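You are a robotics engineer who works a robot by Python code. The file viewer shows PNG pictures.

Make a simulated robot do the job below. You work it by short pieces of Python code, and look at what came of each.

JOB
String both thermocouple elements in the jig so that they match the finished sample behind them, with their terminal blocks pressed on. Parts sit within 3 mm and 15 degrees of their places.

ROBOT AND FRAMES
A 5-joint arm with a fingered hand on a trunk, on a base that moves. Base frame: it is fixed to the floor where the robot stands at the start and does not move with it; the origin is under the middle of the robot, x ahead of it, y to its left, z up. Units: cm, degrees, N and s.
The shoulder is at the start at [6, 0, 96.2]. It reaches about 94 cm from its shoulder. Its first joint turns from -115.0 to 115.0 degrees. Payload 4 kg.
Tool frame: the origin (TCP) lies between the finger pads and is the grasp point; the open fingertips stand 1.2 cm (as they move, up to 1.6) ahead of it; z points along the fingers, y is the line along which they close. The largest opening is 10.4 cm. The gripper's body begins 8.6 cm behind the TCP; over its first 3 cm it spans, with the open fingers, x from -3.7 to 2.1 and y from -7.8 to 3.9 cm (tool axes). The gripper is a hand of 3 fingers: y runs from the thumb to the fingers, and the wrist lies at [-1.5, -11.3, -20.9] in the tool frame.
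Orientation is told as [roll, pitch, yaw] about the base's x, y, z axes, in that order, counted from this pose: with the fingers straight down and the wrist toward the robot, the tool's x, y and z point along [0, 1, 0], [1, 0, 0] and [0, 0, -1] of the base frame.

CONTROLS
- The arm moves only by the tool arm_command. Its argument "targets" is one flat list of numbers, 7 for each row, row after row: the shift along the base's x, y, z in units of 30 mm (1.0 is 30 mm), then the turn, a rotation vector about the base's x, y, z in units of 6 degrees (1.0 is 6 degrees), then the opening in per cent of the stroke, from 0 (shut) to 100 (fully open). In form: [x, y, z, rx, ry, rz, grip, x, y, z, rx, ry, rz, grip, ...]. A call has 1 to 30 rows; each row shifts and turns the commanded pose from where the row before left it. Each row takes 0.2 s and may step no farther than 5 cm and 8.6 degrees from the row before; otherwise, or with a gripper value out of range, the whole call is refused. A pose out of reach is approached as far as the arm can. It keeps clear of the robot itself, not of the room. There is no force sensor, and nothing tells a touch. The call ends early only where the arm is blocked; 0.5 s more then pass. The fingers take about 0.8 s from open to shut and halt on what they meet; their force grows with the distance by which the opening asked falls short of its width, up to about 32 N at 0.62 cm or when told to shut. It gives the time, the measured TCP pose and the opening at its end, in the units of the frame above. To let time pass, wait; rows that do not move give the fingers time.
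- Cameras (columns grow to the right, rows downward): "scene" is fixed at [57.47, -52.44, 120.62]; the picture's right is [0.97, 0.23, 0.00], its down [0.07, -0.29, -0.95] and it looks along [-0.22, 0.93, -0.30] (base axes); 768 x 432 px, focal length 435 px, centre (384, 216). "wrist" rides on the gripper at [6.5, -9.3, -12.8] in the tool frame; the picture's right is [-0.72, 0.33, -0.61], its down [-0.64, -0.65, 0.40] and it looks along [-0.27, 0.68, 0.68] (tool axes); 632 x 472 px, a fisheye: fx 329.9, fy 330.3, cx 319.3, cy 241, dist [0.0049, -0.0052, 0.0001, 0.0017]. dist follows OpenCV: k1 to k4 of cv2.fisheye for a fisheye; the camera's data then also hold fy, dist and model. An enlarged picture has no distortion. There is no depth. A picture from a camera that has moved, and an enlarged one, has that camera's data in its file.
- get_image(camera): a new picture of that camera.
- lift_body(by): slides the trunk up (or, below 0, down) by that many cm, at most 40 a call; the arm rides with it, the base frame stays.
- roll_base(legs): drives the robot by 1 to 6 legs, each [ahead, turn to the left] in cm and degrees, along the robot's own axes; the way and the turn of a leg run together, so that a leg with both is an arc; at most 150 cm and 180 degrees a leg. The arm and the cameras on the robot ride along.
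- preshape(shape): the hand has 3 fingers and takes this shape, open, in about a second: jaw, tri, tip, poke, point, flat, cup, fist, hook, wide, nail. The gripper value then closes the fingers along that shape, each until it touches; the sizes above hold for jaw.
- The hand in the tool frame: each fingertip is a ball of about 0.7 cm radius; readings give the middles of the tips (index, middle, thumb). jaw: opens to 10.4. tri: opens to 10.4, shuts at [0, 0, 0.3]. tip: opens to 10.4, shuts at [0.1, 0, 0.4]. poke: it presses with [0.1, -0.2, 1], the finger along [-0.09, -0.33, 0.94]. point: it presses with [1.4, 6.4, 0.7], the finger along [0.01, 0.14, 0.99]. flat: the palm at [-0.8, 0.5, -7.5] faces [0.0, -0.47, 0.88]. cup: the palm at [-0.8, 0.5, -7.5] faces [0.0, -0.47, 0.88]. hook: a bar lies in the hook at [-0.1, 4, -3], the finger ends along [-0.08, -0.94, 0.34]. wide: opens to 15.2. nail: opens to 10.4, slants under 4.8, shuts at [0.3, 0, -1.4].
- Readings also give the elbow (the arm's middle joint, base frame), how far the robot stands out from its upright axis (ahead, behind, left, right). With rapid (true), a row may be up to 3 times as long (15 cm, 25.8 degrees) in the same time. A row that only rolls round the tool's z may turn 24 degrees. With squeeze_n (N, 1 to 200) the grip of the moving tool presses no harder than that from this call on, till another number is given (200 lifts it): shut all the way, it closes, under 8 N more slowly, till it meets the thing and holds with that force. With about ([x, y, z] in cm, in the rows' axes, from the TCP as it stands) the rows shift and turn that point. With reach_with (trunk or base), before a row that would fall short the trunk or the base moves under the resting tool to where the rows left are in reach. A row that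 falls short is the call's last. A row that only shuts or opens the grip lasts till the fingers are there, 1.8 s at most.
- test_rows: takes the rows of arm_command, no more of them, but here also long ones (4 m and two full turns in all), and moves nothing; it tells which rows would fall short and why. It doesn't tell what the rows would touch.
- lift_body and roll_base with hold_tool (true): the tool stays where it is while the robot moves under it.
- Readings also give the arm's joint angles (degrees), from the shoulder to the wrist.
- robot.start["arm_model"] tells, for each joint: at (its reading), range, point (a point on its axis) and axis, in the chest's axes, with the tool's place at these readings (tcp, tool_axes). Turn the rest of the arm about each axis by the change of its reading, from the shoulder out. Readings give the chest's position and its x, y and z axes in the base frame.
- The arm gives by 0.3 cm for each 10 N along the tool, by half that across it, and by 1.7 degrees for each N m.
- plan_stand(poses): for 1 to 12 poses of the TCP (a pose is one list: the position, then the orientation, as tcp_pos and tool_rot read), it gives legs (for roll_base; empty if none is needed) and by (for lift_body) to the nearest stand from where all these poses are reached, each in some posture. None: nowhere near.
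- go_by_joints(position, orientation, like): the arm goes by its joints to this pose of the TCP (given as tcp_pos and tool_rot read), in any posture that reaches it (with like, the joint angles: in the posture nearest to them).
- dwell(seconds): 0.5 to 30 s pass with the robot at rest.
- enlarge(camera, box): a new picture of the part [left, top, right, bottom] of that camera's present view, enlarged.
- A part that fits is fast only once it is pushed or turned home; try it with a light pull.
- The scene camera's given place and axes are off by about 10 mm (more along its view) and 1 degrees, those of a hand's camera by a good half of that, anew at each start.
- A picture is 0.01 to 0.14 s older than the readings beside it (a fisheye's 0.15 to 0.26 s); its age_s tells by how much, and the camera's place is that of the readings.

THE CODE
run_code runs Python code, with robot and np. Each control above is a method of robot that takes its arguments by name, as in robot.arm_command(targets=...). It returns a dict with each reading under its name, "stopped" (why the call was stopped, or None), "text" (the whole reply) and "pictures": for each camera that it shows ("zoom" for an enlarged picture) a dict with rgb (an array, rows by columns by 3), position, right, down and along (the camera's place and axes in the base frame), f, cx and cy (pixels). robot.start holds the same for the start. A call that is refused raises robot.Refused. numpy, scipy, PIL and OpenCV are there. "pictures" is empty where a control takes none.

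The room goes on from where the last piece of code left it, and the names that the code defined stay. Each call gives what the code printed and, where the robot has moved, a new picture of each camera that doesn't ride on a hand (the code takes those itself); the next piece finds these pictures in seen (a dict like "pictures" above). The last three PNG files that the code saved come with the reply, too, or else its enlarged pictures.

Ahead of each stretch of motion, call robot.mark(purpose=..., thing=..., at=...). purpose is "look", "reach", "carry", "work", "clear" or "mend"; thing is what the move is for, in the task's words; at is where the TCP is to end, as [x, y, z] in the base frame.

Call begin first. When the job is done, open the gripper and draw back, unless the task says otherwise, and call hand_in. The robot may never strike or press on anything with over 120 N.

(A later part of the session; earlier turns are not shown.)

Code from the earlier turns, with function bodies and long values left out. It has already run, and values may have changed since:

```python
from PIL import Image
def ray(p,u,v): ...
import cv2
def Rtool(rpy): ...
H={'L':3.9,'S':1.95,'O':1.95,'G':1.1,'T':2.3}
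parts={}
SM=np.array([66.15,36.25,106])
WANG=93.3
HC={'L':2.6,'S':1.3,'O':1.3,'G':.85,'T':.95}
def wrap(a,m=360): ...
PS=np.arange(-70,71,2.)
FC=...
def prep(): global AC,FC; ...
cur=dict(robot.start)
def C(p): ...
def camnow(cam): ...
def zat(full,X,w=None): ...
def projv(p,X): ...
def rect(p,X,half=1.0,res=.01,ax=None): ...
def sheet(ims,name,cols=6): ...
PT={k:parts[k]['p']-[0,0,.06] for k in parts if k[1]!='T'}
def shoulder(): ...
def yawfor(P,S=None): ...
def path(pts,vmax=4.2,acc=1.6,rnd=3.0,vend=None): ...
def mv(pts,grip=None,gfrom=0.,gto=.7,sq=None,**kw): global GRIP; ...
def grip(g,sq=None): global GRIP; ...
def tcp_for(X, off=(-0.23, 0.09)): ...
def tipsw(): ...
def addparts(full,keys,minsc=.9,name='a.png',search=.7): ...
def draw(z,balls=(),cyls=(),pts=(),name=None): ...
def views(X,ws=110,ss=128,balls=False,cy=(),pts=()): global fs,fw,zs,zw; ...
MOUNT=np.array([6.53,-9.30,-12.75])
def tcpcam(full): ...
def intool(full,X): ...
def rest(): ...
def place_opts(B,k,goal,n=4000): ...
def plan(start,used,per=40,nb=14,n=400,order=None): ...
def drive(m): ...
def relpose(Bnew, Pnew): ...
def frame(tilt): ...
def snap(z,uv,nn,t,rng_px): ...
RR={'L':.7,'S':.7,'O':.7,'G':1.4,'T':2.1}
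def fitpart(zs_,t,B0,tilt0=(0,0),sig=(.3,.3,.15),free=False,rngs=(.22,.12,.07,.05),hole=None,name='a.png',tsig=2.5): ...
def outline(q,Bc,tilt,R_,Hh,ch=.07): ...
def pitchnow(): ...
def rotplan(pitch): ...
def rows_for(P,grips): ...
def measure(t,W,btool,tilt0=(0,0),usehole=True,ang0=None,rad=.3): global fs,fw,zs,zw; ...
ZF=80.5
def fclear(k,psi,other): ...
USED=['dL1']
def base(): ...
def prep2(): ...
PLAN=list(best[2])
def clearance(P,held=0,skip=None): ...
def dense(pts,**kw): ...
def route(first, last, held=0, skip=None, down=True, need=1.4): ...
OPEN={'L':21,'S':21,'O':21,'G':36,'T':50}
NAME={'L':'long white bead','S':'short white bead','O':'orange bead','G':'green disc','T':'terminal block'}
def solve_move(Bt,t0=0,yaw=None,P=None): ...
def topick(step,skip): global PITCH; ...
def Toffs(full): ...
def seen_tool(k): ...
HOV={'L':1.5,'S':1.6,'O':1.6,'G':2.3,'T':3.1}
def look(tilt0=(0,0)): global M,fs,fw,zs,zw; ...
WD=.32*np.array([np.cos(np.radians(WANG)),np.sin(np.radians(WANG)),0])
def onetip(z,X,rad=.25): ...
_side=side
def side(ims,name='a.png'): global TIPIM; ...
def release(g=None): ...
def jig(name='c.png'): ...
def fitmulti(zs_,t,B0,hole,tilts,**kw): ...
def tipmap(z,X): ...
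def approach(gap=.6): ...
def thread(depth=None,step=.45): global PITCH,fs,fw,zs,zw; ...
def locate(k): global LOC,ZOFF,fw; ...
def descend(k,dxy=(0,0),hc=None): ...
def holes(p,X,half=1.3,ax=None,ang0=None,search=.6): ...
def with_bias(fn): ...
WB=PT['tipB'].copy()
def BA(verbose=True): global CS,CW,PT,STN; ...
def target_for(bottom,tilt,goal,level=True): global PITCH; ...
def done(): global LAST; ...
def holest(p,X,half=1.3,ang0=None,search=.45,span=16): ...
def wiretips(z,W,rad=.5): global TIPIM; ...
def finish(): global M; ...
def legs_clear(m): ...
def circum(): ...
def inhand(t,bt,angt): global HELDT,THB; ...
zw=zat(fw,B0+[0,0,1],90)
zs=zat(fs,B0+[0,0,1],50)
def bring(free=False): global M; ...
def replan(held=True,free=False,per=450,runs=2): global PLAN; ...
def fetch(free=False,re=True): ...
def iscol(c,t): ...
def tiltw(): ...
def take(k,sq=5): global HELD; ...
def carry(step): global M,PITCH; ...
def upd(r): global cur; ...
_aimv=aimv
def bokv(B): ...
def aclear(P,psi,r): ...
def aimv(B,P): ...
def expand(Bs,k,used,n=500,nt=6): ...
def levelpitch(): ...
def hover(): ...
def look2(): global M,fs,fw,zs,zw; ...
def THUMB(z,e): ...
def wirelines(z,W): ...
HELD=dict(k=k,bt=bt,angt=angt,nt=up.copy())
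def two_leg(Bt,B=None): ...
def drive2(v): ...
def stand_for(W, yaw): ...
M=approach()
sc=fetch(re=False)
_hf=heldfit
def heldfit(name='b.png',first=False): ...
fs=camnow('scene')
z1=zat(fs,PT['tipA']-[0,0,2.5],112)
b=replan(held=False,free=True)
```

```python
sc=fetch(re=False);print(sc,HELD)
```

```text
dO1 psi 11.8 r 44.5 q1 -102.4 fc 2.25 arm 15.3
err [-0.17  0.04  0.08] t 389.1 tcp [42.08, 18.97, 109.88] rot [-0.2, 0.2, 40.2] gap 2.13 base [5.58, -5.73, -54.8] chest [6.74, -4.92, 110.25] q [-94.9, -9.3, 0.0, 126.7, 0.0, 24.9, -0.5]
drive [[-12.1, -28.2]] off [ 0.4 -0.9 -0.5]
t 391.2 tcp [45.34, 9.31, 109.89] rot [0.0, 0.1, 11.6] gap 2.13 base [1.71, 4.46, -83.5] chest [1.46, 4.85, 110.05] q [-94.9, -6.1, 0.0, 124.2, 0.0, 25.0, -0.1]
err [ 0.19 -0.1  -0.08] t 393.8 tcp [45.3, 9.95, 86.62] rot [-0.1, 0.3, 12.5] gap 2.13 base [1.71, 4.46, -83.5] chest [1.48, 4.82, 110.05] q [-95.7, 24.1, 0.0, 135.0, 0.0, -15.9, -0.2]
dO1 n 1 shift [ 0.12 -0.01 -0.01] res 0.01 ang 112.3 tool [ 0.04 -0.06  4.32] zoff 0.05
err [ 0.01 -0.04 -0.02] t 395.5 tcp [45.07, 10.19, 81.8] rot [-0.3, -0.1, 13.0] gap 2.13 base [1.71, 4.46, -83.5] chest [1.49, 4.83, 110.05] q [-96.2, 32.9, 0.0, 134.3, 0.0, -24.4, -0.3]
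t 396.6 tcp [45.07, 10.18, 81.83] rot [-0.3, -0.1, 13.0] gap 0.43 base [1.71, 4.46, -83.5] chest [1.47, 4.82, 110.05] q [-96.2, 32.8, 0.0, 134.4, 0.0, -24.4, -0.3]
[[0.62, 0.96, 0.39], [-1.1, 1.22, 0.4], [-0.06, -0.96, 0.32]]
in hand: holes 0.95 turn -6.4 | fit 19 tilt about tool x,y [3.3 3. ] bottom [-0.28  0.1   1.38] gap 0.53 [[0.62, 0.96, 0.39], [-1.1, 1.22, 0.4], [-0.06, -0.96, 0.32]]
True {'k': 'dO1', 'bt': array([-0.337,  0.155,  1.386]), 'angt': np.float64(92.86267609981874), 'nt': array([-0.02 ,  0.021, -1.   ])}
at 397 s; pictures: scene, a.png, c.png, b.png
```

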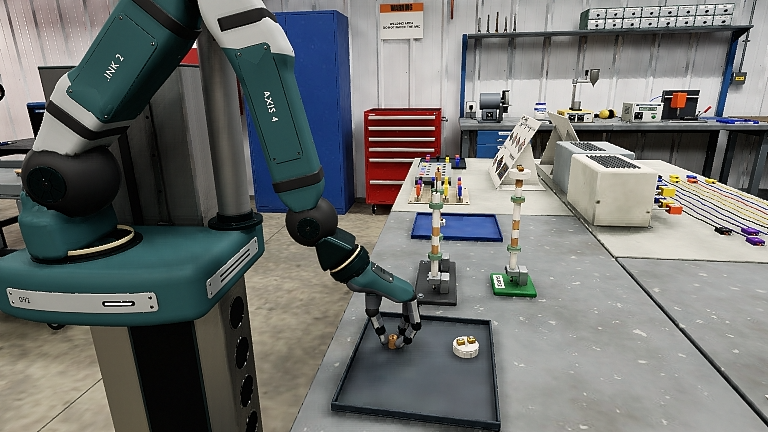

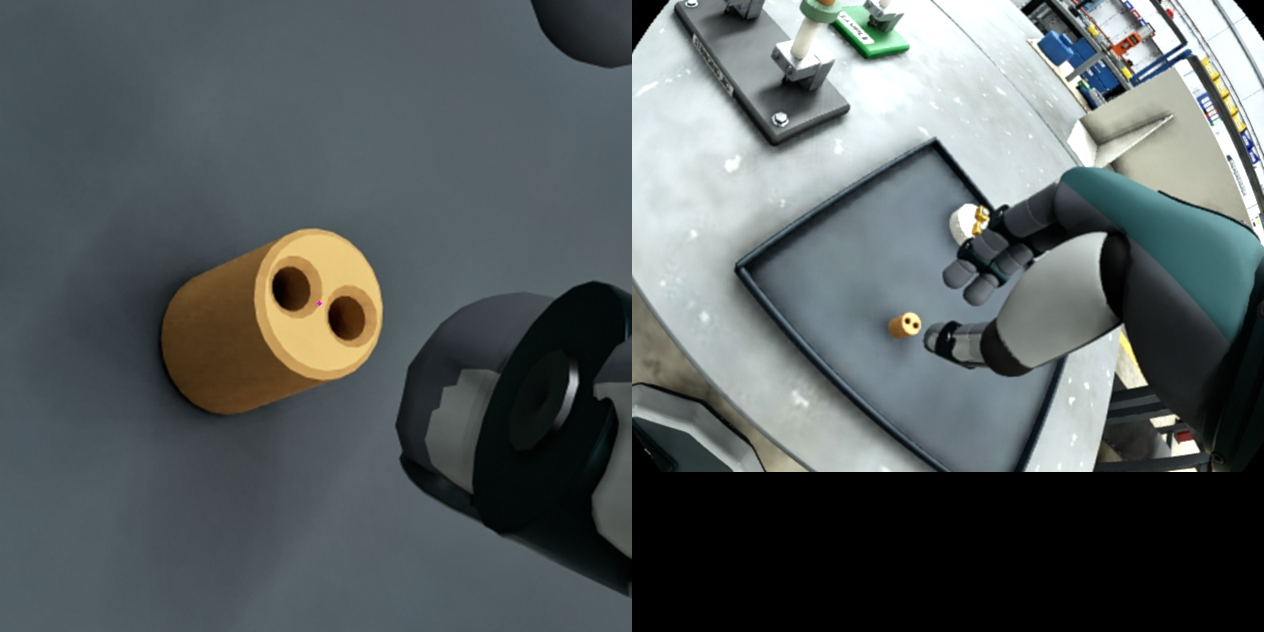

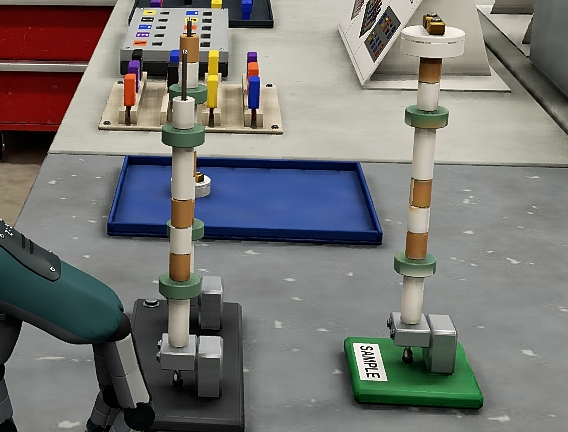

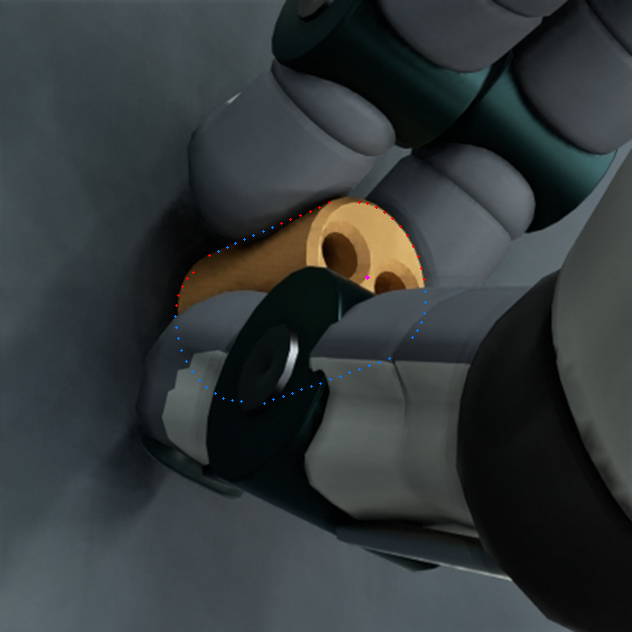

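```python
bring()
```

```text
same order 282
[('dO1', [0.0, 0.0, 0.0], [0.0, -31.0, 27.0]), ('bT', [0.0, 0.0, 0.0], [-34.0, -17.0, -8.0]), ('dT', [0.0, 0.0, 0.0], [0.0, 56.0, 42.0])]
goal 0.4 r 55.5 q1 -62.0 pitch 0.0 [  0.  -30.7  26.5] [43.  32.5]
err [-0.09  0.09  0.07] t 400.4 tcp [52.71, -24.63, 109.66] rot [0.0, 0.0, -26.7] gap 0.53 base [1.71, 4.46, -83.5] chest [1.46, 4.83, 110.05] q [-56.9, 12.3, 0.0, 103.1, 0.0, 27.6, 0.2]
in hand: holes 0.95 turn -0.9 | fit 19 tilt about tool x,y [ 6.5 -1.4] bottom [-0.43 -0.01  1.39] gap 0.53 [[0.62, 0.96, 0.39], [-1.12, 1.07, 0.38], [-0.06, -0.96, 0.32]]
drive [[-30.3, 26.5]] off [ 0.1  0.1 -0.2]
t 402.7 tcp [50.52, 28.75, 109.7] rot [0.0, 0.0, -0.2] gap 0.53 base [-8.33, 32.8, -57.2] chest [-8.64, 32.4, 110.06] q [-56.8, 12.3, 0.0, 103.2, 0.0, 27.4, 0.1]
err [ 0.08 -0.17 -0.17] t 403.6 tcp [50.16, 30.05, 108.38] rot [0.0, 0.0, 1.2] gap 0.53 base [-8.32, 32.79, -57.1] chest [-8.56, 32.3, 110.13] q [-58.2, 12.5, 0.0, 105.0, 0.0, 25.5, 0.2]
tips -0.02 0.04 98 75 | outline [0.   0.02] 21.1 agree holes ang 93.3 sc 0.96 yaw err -0.0 tilt [4.2 3. ] [23, 49] tool [-0.35  0.24  1.5 ] | tips sc 99 shift [ 0.01 -0.03  0.02] | wire-bottom [-0.22  0.06 -2.15]
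err [-0.07  0.12  0.2 ] t 405.4 tcp [49.81, 30.23, 107.05] rot [0.1, -1.7, 1.3] gap 0.53 base [-8.32, 32.79, -57.1] chest [-8.57, 32.3, 110.13] q [-58.3, 12.3, 0.0, 108.4, 0.0, 20.6, 0.1]
lines 0.08 sc 48 shift [-0.03 -0.07 -0.07] tilt [4.3 1.3] [22, 48] tool [-0.39  0.24  1.49] was [-0.35  0.24  1.5 ] | wire-bottom [ 0.06  0.03 -0.56]
moved [ 0.08  0.04 -1.88] asked [0.06 0.03] -2.06 t 408.0 tcp [49.92, 30.3, 104.9] rot [0.1, -1.7, 1.3] gap 0.52 base [-8.31, 32.77, -57.1] chest [-8.54, 32.29, 110.13] q [-58.4, 13.8, 0.0, 110.1, 0.0, 17.4, 0.2]
at 408 s; pictures: scene, c.png, b.png, a.png
```

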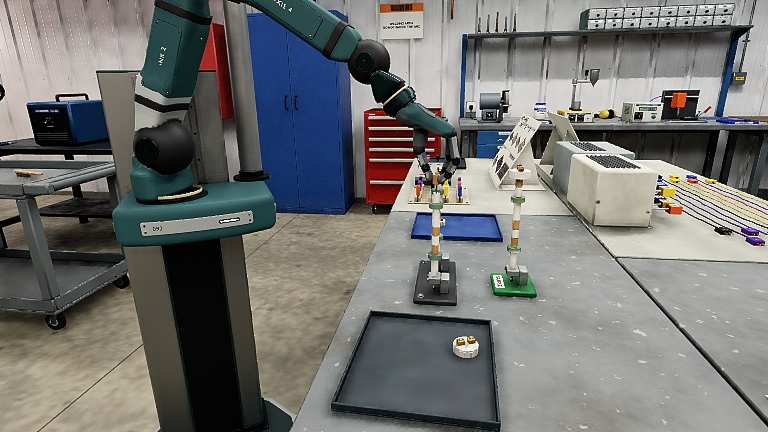

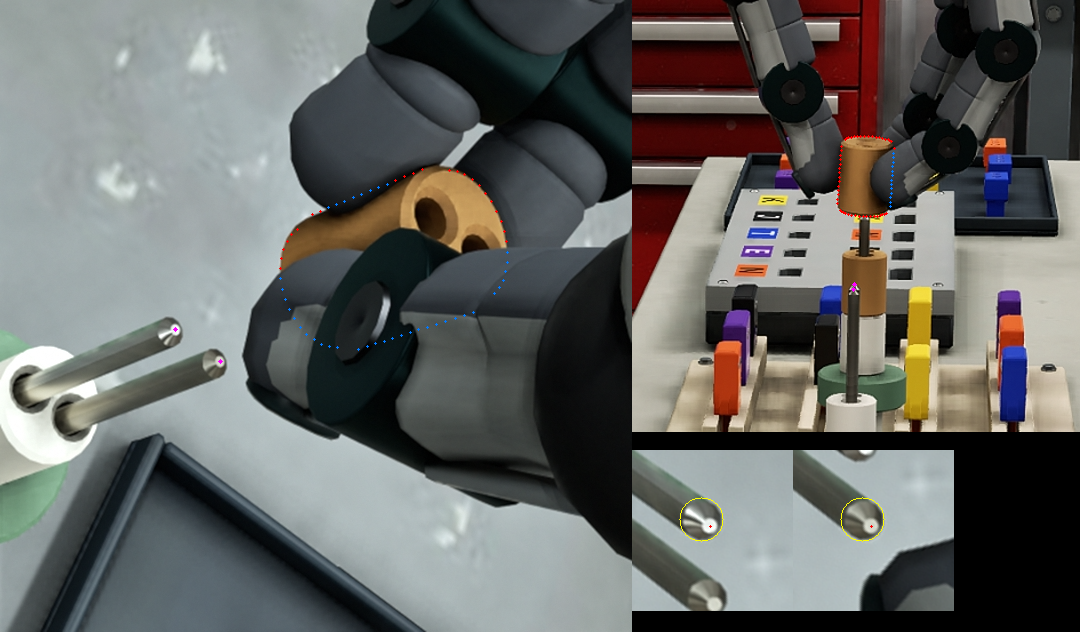

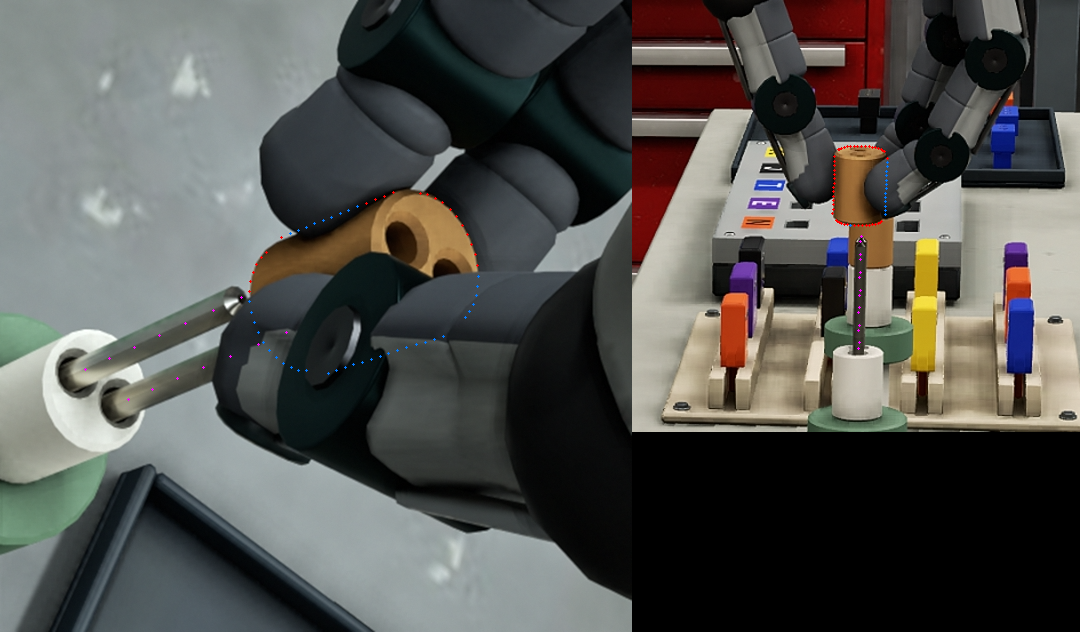

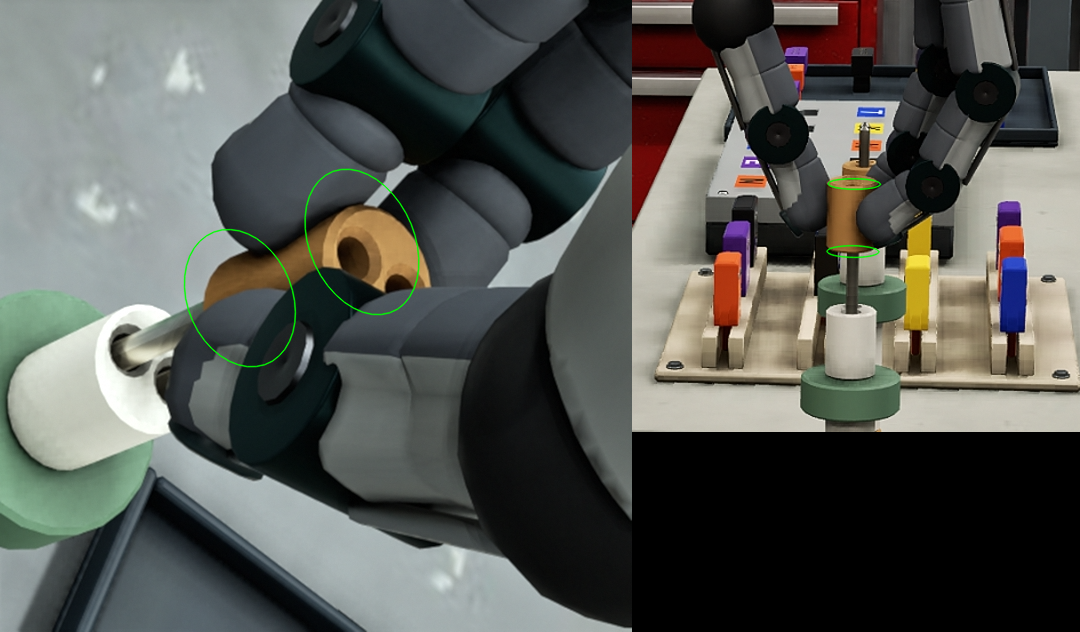

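```python
done();rest()
fs=camnow('scene');z1=zat(fs,PT['tipA']-[0,0,1.5],112);fw=camnow('wrist');z2=zat(fw,PT['tipA']-[0,0,1.5],108)
side([z2['rgb'],z1['rgb'][:,160:608]],'d.png')
zS=zat(fs,np.r_[SM[:2],104.8],64) ;zD=zat(fs,parts['dT']['p']-[0,0,1.2],64)
_side([zS['rgb'],zD['rgb']],'e.png')
print(SM)
```

```text
t 409.1 tcp [49.89, 30.22, 104.74] rot [0.1, -1.6, 1.3] gap 2.2 base [-8.32, 32.77, -57.1] chest [-8.56, 32.29, 110.13] q [-58.4, 13.8, 0.0, 110.2, 0.0, 17.4, 0.2]
[[0.59, 1.87, 0.38], [-1.09, 1.87, 0.41], [0.04, -1.82, 0.29]]
[ 66.15  36.25 106.  ]
at 410 s; pictures: scene, d.png, e.png
```

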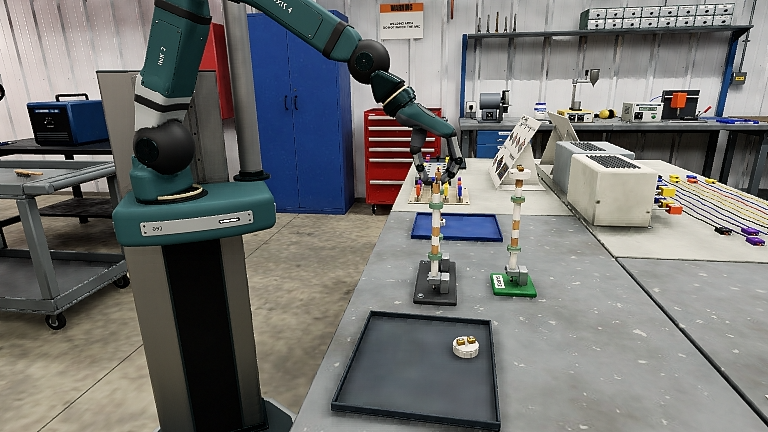

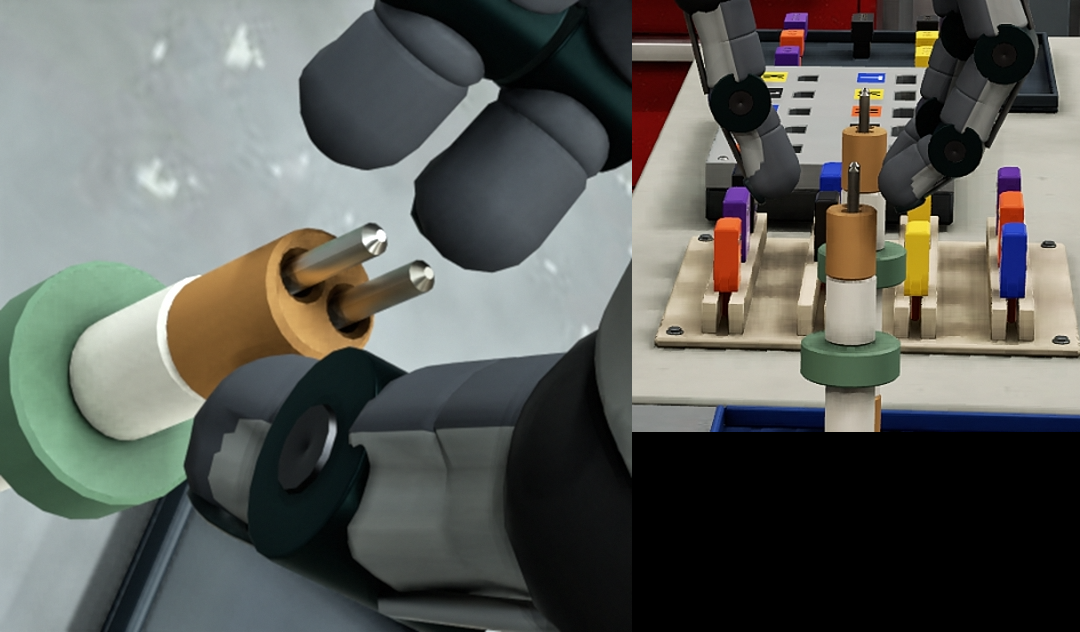

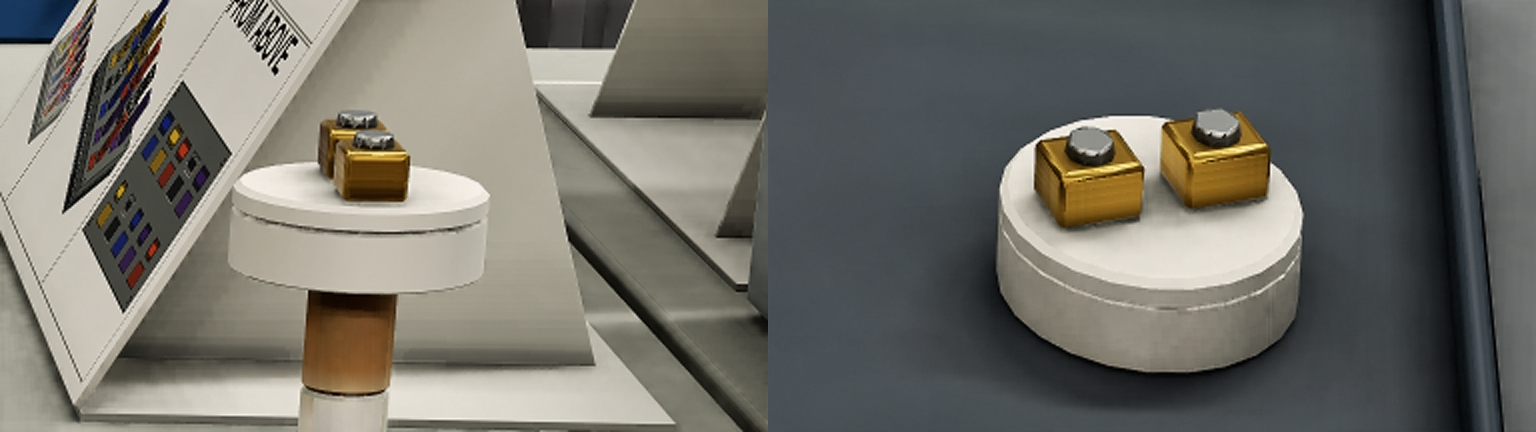

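```python
print(H,OPEN,HOV,HC,NAME)
x,ims,n=fitpart([zD],'T',np.r_[parts['dT']['p'][:2],ZF],sig=(.3,.3,.001),tsig=.01,free=True,rngs=(.3,.15,.08,.05));print(x.round(2),n)
x2,ims2,n=fitpart([zS],'T',np.r_[SM[:2],103.8],sig=(.3,.001,.3),tsig=.01,free=True,rngs=(.3,.15,.08,.05));print(x2.round(2),n)
_side([ims2[0],ims[0]],'e.png')
```

```text
{'L': 3.8, 'S': 1.9, 'O': 1.9, 'G': 1.0, 'T': 2.3} {'L': 21, 'S': 21, 'O': 21, 'G': 36, 'T': 50} {'L': 1.9, 'S': 2.3, 'O': 2.3, 'G': 2.6, 'T': 3.4} {'L': 2.5, 'S': 1.0, 'O': 1.0, 'G': 0.6, 'T': 0.9} {'L': 'long white bead', 'S': 'short white bead', 'O': 'orange bead', 'G': 'green disc', 'T': 'terminal block'}
[57.07 10.89 80.5  -0.   -0.    1.99  1.4 ] [58]
[ 65.71  36.25 103.82  -0.    -0.     1.7    1.53] [28]
at 410 s; pictures: e.png
```

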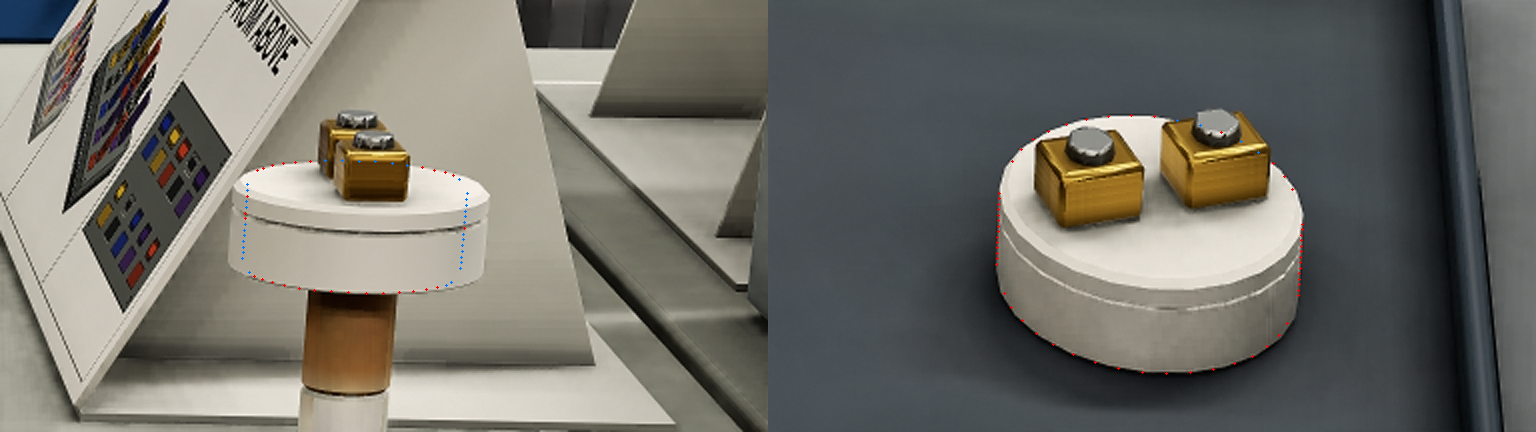

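```python
from scipy.optimize import minimize
RR['T']=2.0;OPEN['T']=49;HOV['T']=4.2;HC['T']=1.05
BD=np.array([.9,.58,.58,.75])  # offset, half length, half width, height
def brassness(z):
    I=cv2.GaussianBlur(z['rgb'].astype(np.float32),(0,0),.8);return np.clip(((I[...,0]-I[...,2])/(I[...,0]+I[...,2]+12)-.14)/.14,0,1)
def brassmodel(q,shape,Bc,tilt,ang,bd=None):
    bd=BD if bd is None else bd;e1,e2,n=frame(tilt);a=np.radians(ang);u=np.cos(a)*e1+np.sin(a)*e2;v=np.cross(n,u);m=np.zeros(shape,np.uint8);polys=[]
    for sg in sorted((1,-1),key=lambda s:-np.linalg.norm(Bc+s*u-q['position'])):
        c=Bc+n*1.4+sg*bd[0]*u
        P=np.array([c+i*(bd[1]-w)*u+j*(bd[2]-w)*v+h*n for i in(1,-1) for j in(1,-1) for h,w in((0,0),(bd[3]-.08,0),(bd[3],.08))])
        hull=cv2.convexHull(np.round((projv(q,P)-.5)*16).astype(np.int32));cv2.fillConvexPoly(m,hull,255,cv2.LINE_AA,4);polys.append(hull)
        t=np.linspace(0,2*np.pi,12,endpoint=False);P=np.array([c+.3*(np.cos(t_)*u+np.sin(t_)*v)+h*n for t_ in t for h in(bd[3],bd[3]+.19)])
        hull=cv2.convexHull(np.round((projv(q,P)-.5)*16).astype(np.int32));cv2.fillConvexPoly(m,hull,0,cv2.LINE_AA,4);polys.append(hull)
    return cv2.GaussianBlur(m.astype(np.float32)/255,(0,0),1.),polys
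def brassfit(z,Bc,tilt,ang0,free=False,span=20):
    q=C(z);Bm=brassness(z);sh=Bm.shape
    def f(v):
        m,_=brassmodel(q,sh,Bc+[v[1],v[2],0],tilt,v[0],v[3:] if free else None);return float((m*(1-2*Bm)).sum())
    a=min(ang0+np.arange(-span,span+1,4.),key=lambda a:f([a,0,0]+list(BD)));v0=np.r_[a,0,0,BD] if free else np.r_[a,0,0]
    for st in (1,.4):
        sim=np.r_[[v0],v0+st*np.diag(np.r_[4,.1,.1,.05,.05,.05,.05][:len(v0)])];s=minimize(f,v0,method='Nelder-Mead',options=dict(initial_simplex=sim,xatol=.003,fatol=.5,maxfev=500));v0=s.x
    m,polys=brassmodel(q,sh,Bc+[v0[1],v0[2],0],tilt,v0[0],v0[3:] if free else None)
    return v0,-s.fun/m.sum(),polys
def drawpolys(im,polys):
    for p in polys: cv2.polylines(im,[p],True,(0,255,255),1,cv2.LINE_AA,4)
    return im
v,sc,polys=brassfit(zD,x[:3],(0,0),24.6,free=True);print(v.round(2),sc)
v2,sc2,polys2=brassfit(zS,np.array([65.75,36.25,103.88]),(0,0),93.3);print(v2.round(2),sc2)
_side([drawpolys(zS['rgb'].copy(),polys2),drawpolys(zD['rgb'].copy(),polys)],'e.png')
```

```text
[24.9   0.01  0.06  0.9   0.57  0.45  0.81] 0.9517949609450771
[89.33  0.05  0.24] 0.6992211699066908
at 410 s; pictures: e.png
```

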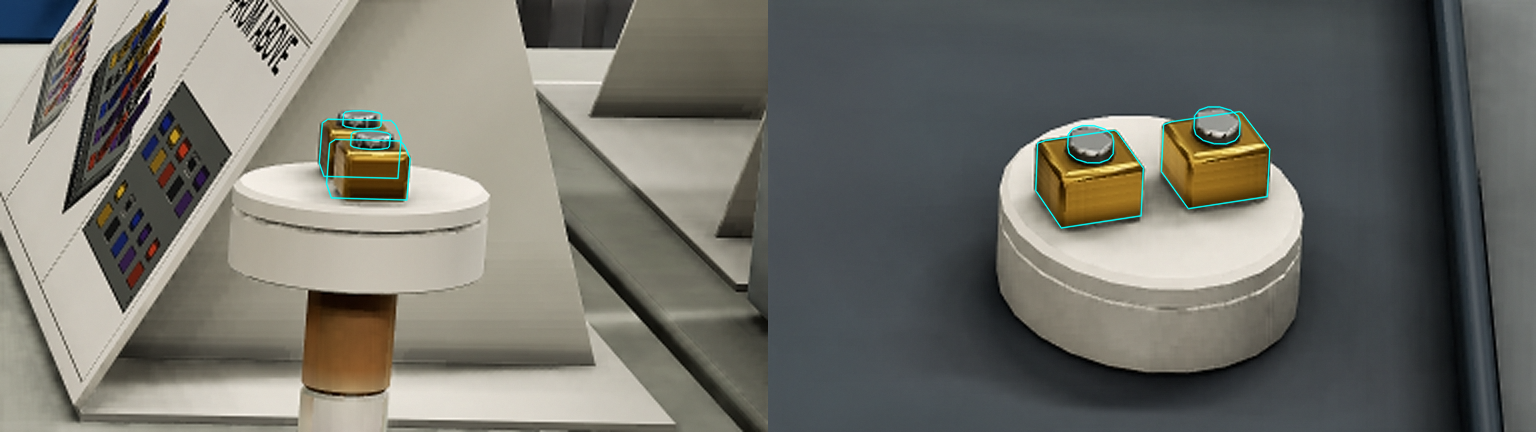

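```python
BD=np.array([.9,.56,.53,.75])
parts['dT']['p'][:2]=[57.08,10.92];parts['dT']['ang']=24.8
b=replan(held=False,free=True);print(b[0]);
for s in PLAN: print(s[0],np.round(s[1]),np.round(s[2]),round(s[3]),np.round(s[4]),np.round(s[5]),round(s[6]))
print(np.round(_aimv(base(),parts['bT']['p']),1))
for k in ('bT','dT'): print(k,[(int(p),round(float(min(np.interp(p,PS,v) for o,v in FC[k].items() if o not in USED)),2),round(float(np.interp(p,PS,AC[k])),1)) for p in range(-50,60,10)])
```

```text
same order 249
free order 277
247.8665985723484
bT [ 0. -3. -0.] [-10.  35. -57.] 39 [-47. -17.   3.] [  -6.   52. -101.] -7
dT [0. 0. 0.] [  -6.   52. -101.] -30 [ 0. 56. 43.] [  4.  -1. -58.] 39
[ 41.3  70.4 -98.4]
bT [(-50, 3.89, 26.1), (-40, 3.39, 25.9), (-30, 2.98, 25.8), (-20, 2.66, 25.6), (-10, 2.45, 25.6), (0, 2.34, 25.5), (10, 2.34, 25.3), (20, 2.45, 24.2), (30, 2.67, 22.0), (40, 2.98, 18.9), (50, 3.4, 15.0)]
dT [(-50, 1.0, 1.6), (-40, 1.0, 4.8), (-30, 1.0, 5.2), (-20, 1.0, 5.9), (-10, 1.0, 7.1), (0, 1.0, 8.8), (10, 1.0, 10.7), (20, 1.0, 12.7), (30, 1.0, 14.7), (40, 1.0, 14.9), (50, 1.0, 14.8)]
at 410 s; pictures: none, as the robot has not moved
```

```python
s=list(PLAN[0]);s[1]=np.zeros(3);s[2]=base();PLAN[0]=tuple(s)
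_locate=locate
def locateT(k):
    global fw,LOC,ZOFF,zw
    fw=camnow('wrist');X=np.r_[parts[k]['p'][:2],ZF];T=np.array(cur['tcp_pos']);Tc=tcpcam(fw);d=(T-Tc)*.45
    zw=zat(fw,X+[0,0,1.1],120);z2=dict(zw);z2['position']=zw['position']+d
    global THUMB
    _t=THUMB;THUMB=lambda z,e:np.zeros(len(e),bool)
    try: x,ims,n=fitpart([z2],'T',X,(0,0),sig=(.5,.5,.05),tsig=.05,rngs=(.5,.3,.15,.08,.05))
    finally: THUMB=_t
    v,sc,polys=brassfit(z2,x[:3],(0,0),parts[k]['ang']);LOC=x[:3]-(Tc+d)+T;ZOFF=Tc[2]+d[2]-T[2]-(x[2]-ZF)
    print(k,x[:3].round(2),n,'brass',v.round(2),round(sc,2),'tool',intool(fw,x[:3]-d).round(2),'zoff %.2f'%ZOFF)
    if sc>.7: parts[k]['ang']=v[0]
    side([drawpolys(ims[0],polys),fw['rgb']])
def locate(k): return locateT(k) if k[1]=='T' else _locate(k)
topick(PLAN[0],LAST);jig()
```

```text
bT psi 41.3 r 70.4 q1 -106.2 fc 3.03 arm 18.5
err [-0.03 -0.08 -0.07] t 413.8 tcp [46.78, 75.2, 87.03] rot [0.2, 0.0, 41.1] gap 5.05 base [-8.32, 32.77, -57.1] chest [-8.56, 32.29, 110.13] q [-98.3, 53.4, 0.0, 75.7, 0.0, 13.9, 0.3]
bT [47.08 75.07 80.48] [48] brass [139.63   0.06   0.  ] 0.76 tool [-0.35  0.1   6.53] zoff -0.01
at 414 s; pictures: scene, a.png, c.png
```

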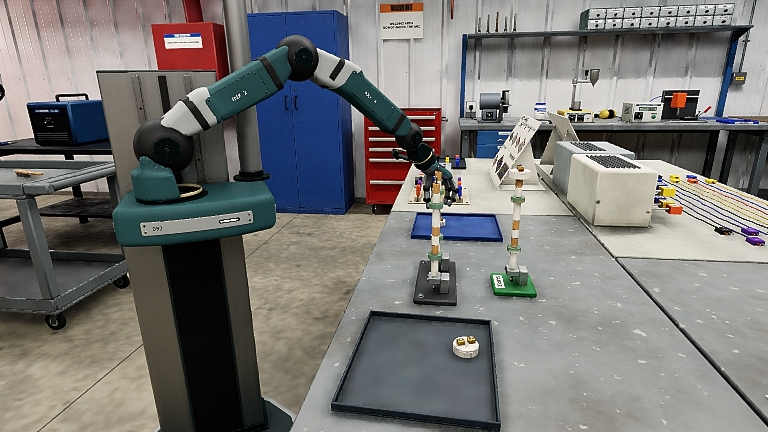

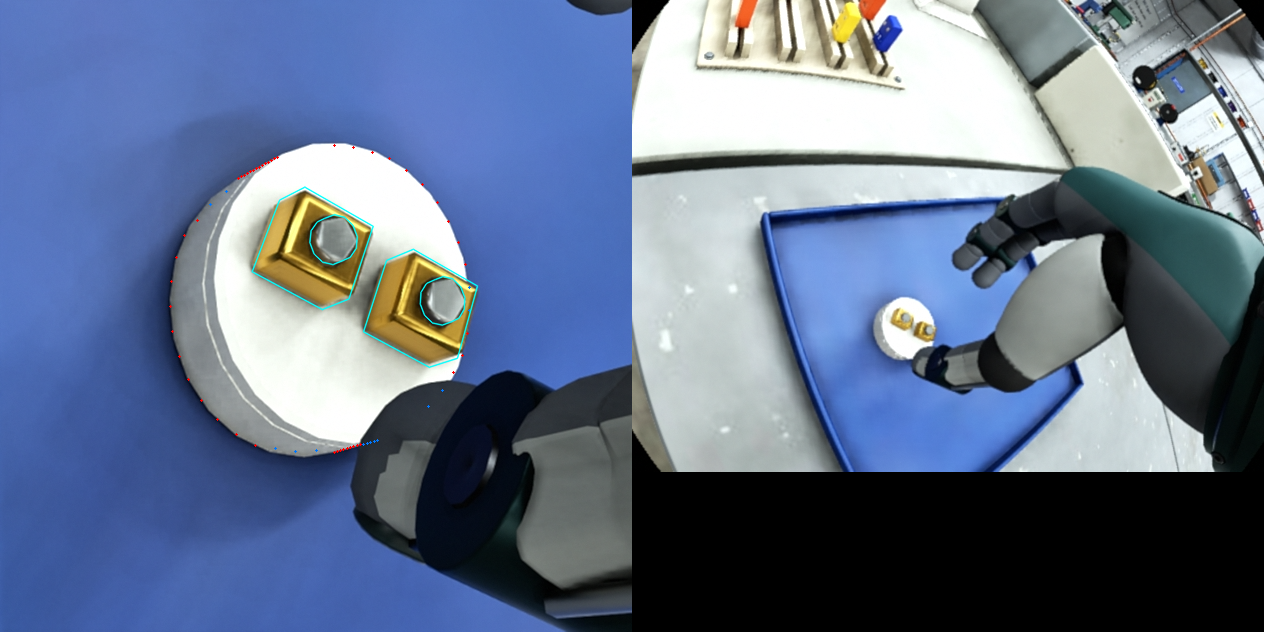

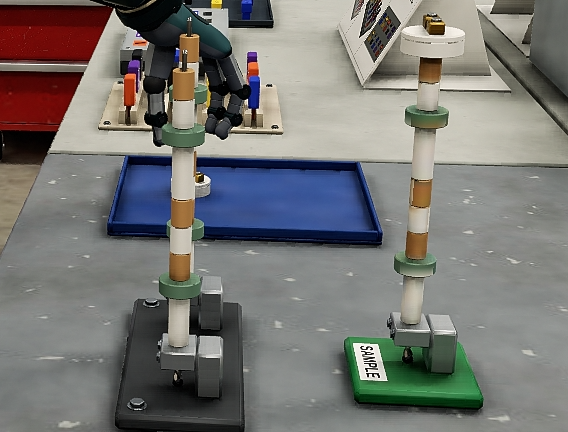

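```python
descend('bT',hc=1.0)
angt=parts['bT']['ang']-cur['tool_rot'][2];grip(0,sq=20);rest()
fw=camnow('wrist');bz=tcpcam(fw)[2]*.6+cur['tcp_pos'][2]*.4-ZF
HELD=dict(k='bT',bt=np.array([-.2,0,bz]),angt=angt,nt=np.array([0,0,-1.]));USED.append('bT');print(HELD,circum())
zw=zat(fw,tcpcam(fw)+[0,0,-.3],150);side([zw['rgb'],fw['rgb']])
```

```text
err [0.03 0.19 0.09] t 415.8 tcp [46.95, 75.35, 81.97] rot [-0.2, -0.1, 41.5] gap 5.05 base [-8.32, 32.77, -57.1] chest [-8.56, 32.29, 110.13] q [-98.2, 59.1, 0.0, 73.9, 0.0, 9.8, -0.1]
t 416.9 tcp [46.96, 75.34, 81.98] rot [-0.2, -0.2, 41.5] gap 3.32 base [-8.32, 32.77, -57.1] chest [-8.55, 32.29, 110.13] q [-98.2, 59.0, 0.0, 74.0, 0.0, 9.8, -0.1]
[[0.63, 2.24, 0.46], [-1.1, 2.31, 0.4], [0.03, -2.48, 0.36]]
{'k': 'bT', 'bt': array([-0.2  ,  0.   ,  1.431]), 'angt': np.float64(98.13143335032254), 'nt': array([ 0.,  0., -1.])} [-0.327 -0.01 ]
at 417 s; pictures: scene, a.png
```

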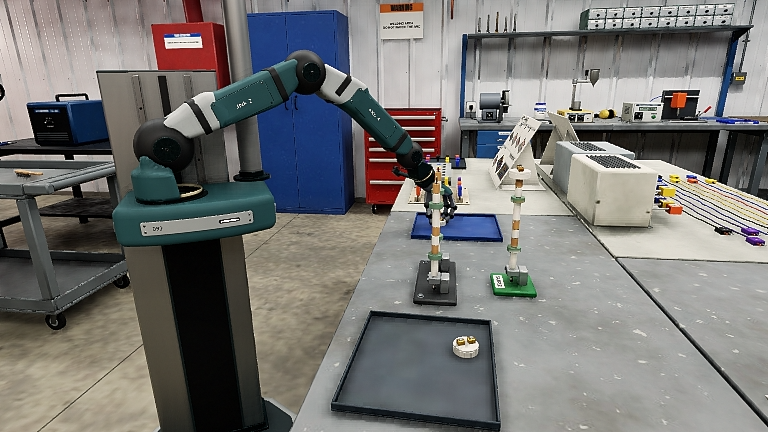

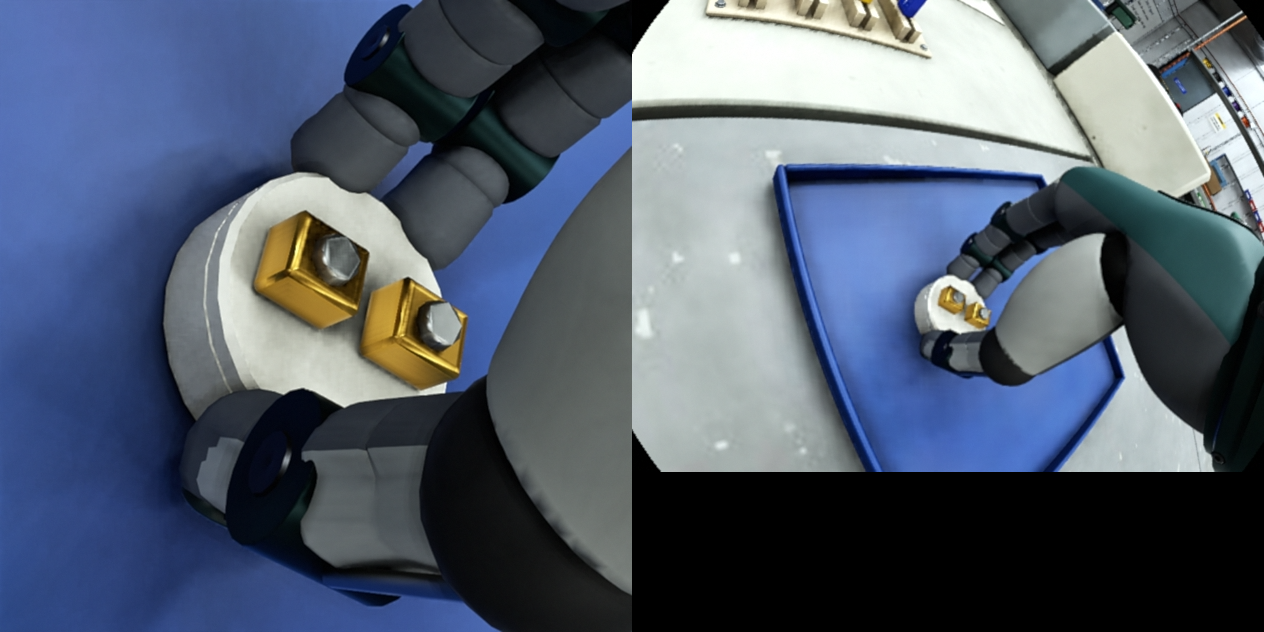

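```python
_THUMB=THUMB
def OCC(z,e):
    # picture points hidden or touched by the fingers
    q=C(z);Rt=Rtool(cur['tool_rot']);o=z['position']-Rt@MOUNT;F=np.array(cur['fingertips']);bad=np.zeros(len(e),bool)
    S=[(F[0],.8),(F[1],.8),(F[0]+[0,.3,-.6],.8),(F[1]+[0,.3,-.6],.8),(F[2],.9)]+[(F[2]+np.array([0,-.36,-.93])*l,1.05) for l in(.7,1.4,2.1,2.8,3.5)]
    for c,r_ in S:
        X=o+Rt@c;uv=projv(q,X);bad|=np.linalg.norm(e-uv,axis=1)<r_*q['f']/np.linalg.norm(X-q['position'])
    return bad
def THUMB(z,e): return OCC(z,e) if HELD['k'][1]=='T' else _THUMB(z,e)
_iscol=iscol
def iscol(c,t):
    if t!='T': return _iscol(c,t)
    c=np.asarray(c,float);r,g,b=c[...,0],c[...,1],c[...,2];return (c.min(-1)>60)&(r>=b*.72)&(r<b*1.35)&(g<r*1.15)
def heldT(name='b.png'):
    global fw,zw
    fw=camnow('wrist');Rt=Rtool(cur['tool_rot']);Tc=tcpcam(fw);B0=Tc+Rt@HELD['bt'];zw=zat(fw,B0+[0,0,1.1],130)
    x,ims,n=fitpart([zw],'T',B0,tiltw(),sig=(.3,.3,.03),tsig=1.5,rngs=(.3,.15,.08,.05))
    v,sc,polys=brassfit(zw,x[:3],x[3:5],HELD['angt']+cur['tool_rot'][2],span=8);tt=Rt.T@np.r_[x[3:5],0]
    print('in hand',intool(fw,x[:3]).round(2),'tilt about tool x,y',tt[:2].round(1),n,'brass',round(v[0]-cur['tool_rot'][2],1),(Rt.T@np.r_[v[1:3],0]).round(2),round(sc,2),cur['fingertips'])
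    Image.fromarray(drawpolys(ims[0],polys)).save(name)
    HELD.update(bt=intool(fw,x[:3]),nt=Rt.T@frame(x[3:5])[2],angt=v[0]-cur['tool_rot'][2])
heldT();print(HELD)
```

```text
in hand [-0.35 -0.11  1.43] tilt about tool x,y [0.6 0.2] [27] brass 98.1 [-0.02  0.08  0.  ] 0.79 [[0.63, 2.24, 0.46], [-1.1, 2.31, 0.4], [0.14, -2.41, 0.24]]
{'k': 'bT', 'bt': array([-0.349, -0.105,  1.433]), 'angt': np.float64(98.09685880061556), 'nt': array([-0.008,  0.014, -1.   ])}
at 417 s; pictures: b.png
```

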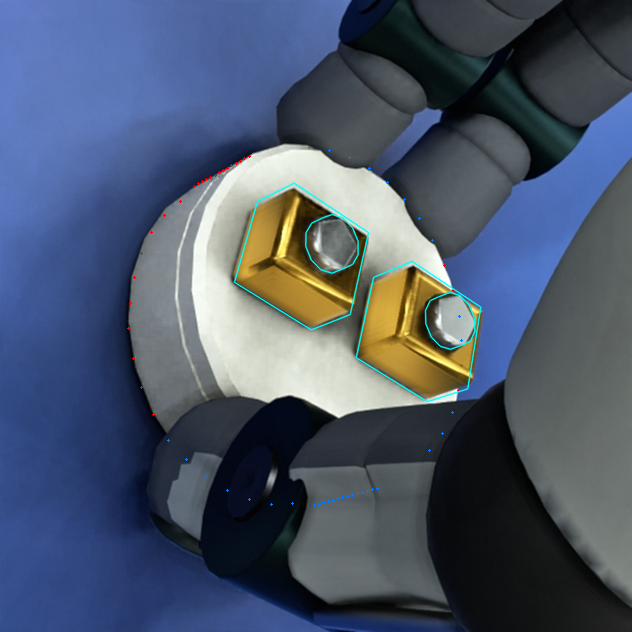

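```python
b=replan(runs=3);print(b[0])
for s in PLAN: print(s[0],np.round(s[1]),np.round(s[2]),round(s[3]),np.round(s[4]),np.round(s[5]),round(s[6]))
for s in place_opts(base(),'bT',-4.8,n=12000)[:6]: print('  ',round(s[0],1),s[1].round(1),s[2][0][4].round(1),np.round(_aimv(s[1],WB),1),np.round(_aimv(s[1],parts['dT']['p']),1))
```

```text
same order 206
205.62739894634532
bT [0. 0. 0.] [ -8.  33. -57.] 0 [-29. -18. -13.] [ -7.  50. -99.] -5
dT [0. 0. 0.] [ -7.  50. -99.] -28 [ 0. 56. 42.] [  4.  -4. -57.] 40
   55.6 [-19.5  50.  -57.1] [  0.  -20.6  -0. ] [ -4.8  65.8 -52.3] [-25.9  80.9 -31.2]
   55.6 [-19.5  50.  -57.1] [  0.  -20.6   0. ] [ -4.8  65.8 -52.3] [-25.9  80.9 -31.2]
   55.6 [-19.5  50.  -57. ] [  0.  -20.6   0.1] [ -4.8  65.8 -52.2] [-25.9  80.9 -31.1]
   57.6 [-18.4  50.3 -63. ] [  0.  -20.2  -5.9] [ -4.8  65.2 -58.2] [-26.   80.3 -37. ]
   59.7 [-17.3  50.5 -69. ] [  0.  -19.9 -11.9] [ -4.8  64.7 -64.2] [-26.1  79.9 -42.9]
   61.4 [-16.5  50.6 -73.7] [  0.  -19.7 -16.6] [ -4.8  64.3 -68.9] [-26.2  79.5 -47.5]
at 417 s; pictures: none, as the robot has not moved
```

```python
G2={}
def lookT(tilt0):
    global fw,fs,zw,zs,M
    k=HELD['k'];W=PT['tipA' if k[0]=='d' else 'tipB']
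    fw=camnow('wrist');fs=camnow('scene');Rt=Rtool(cur['tool_rot']);B0=tcpcam(fw)+Rt@HELD['bt']
    zt=zat(fw,W-[0,0,1.8],100);zw=zat(fw,B0+[0,0,1.1],130);zs=zat(fs,(B0+[0,0,1.4]+W)/2,112)
    c,sc,im=wiretips(zt,W,.35);d=np.zeros(3)
    if sc>35: o,v=ray(C(zt),*projv(C(zt),c));d=W-c;d-=v*(d@v)
    sh=lambda z:dict(z,position=z['position']+d)
    x,ims,n=fitpart([sh(zw),zs],'T',B0+d,tilt0,sig=(.2,.2,.2),tsig=1.5,rngs=(.3,.15,.08,.05))
    v,s2,polys=brassfit(sh(zw),x[:3],x[3:5],HELD['angt']+cur['tool_rot'][2],span=8);drawpolys(ims[0],polys)
    g,img,ng=fitpart([sh(zt)],'G',np.r_[W[:2],W[2]-5.95],(0,0),sig=(.2,.2,.01),tsig=.01,rngs=(.3,.15,.08,.05));G2[k[0]]=g[:3]
    for i_,z_ in ((img[0],sh(zt)),(ims[1],zs)):
        for sg in(1,-1): cv2.circle(i_,tuple(np.round(projv(C(z_),W+sg*WD)-.5).astype(int)),2,(255,0,255),-1)
    ims[1]=ims[1][:,160:608];side(ims);Image.fromarray(img[0]).save('b.png')
    print('yaw err %.1f'%wrap(v[0]-WANG,180),'brass off',v[1:3].round(2),'tilt',x[3:5].round(1),n,'tool',intool(fw,x[:3]-d).round(2),'| tips sc %.0f shift'%sc,d.round(2),'| wire-bottom',(W-x[:3]).round(2),'| disc',(g[:3]-W).round(2),ng)
    M=dict(B=x[:3],tilt=x[3:5],W=W,Tt=tcpcam(fw)+d,ang=v[0],sc=sc);return M
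_look=look;_hf2=heldfit
def look(tilt0=(0,0)): return lookT(tilt0) if HELD['k'][1]=='T' else _look(tilt0)
def heldfit(name='b.png',first=False):
    if HELD['k'][1]=='T': return True
    return _hf2(name,first)
M=carry(PLAN[0])
```

```text
goal -4.8 r 58.0 q1 -102.2 pitch 0.0 [-29.1 -17.5 -13.2] [51.5 38.6]
err [-0.07 -0.05  0.01] t 419.9 tcp [40.08, 64.05, 111.03] rot [-0.1, -0.1, 37.6] gap 3.18 base [-8.32, 32.77, -57.1] chest [-8.55, 32.29, 110.13] q [-94.5, 15.4, 0.0, 96.6, 0.0, 30.8, -0.1]
drive [[0.0, -29.1], [-17.5, -13.2]] off [-0.8 -0.2  0.6]
t 423.2 tcp [49.33, 41.43, 111.1] rot [-0.1, 0.0, -4.1] gap 3.18 base [-8.3, 50.03, -98.8] chest [-8.03, 50.13, 110.0] q [-94.4, 15.5, 0.0, 96.4, 0.0, 31.0, -0.1]
err [-0.2  -0.06  0.04] t 424.1 tcp [49.44, 41.13, 110.48] rot [-0.1, 0.1, -4.2] gap 3.12 base [-8.3, 50.03, -98.8] chest [-8.04, 50.16, 110.0] q [-94.3, 16.2, 0.0, 96.5, 0.0, 30.3, -0.3]
tips -0.07 -0.02 107 92 | outline [-0.06 -0.05] 18.9 agree yaw err 2.4 brass off [ 0.05 -0.06] tilt [-0.2  0.7] [23, 44] tool [-0.45 -0.04  1.47] | tips sc 99 shift [0.06 0.04 0.01] | wire-bottom [-0.02  0.16 -4.07] | disc [ 0.02 -0.01 -5.95] [46]
at 425 s; pictures: scene, a.png, b.png
```

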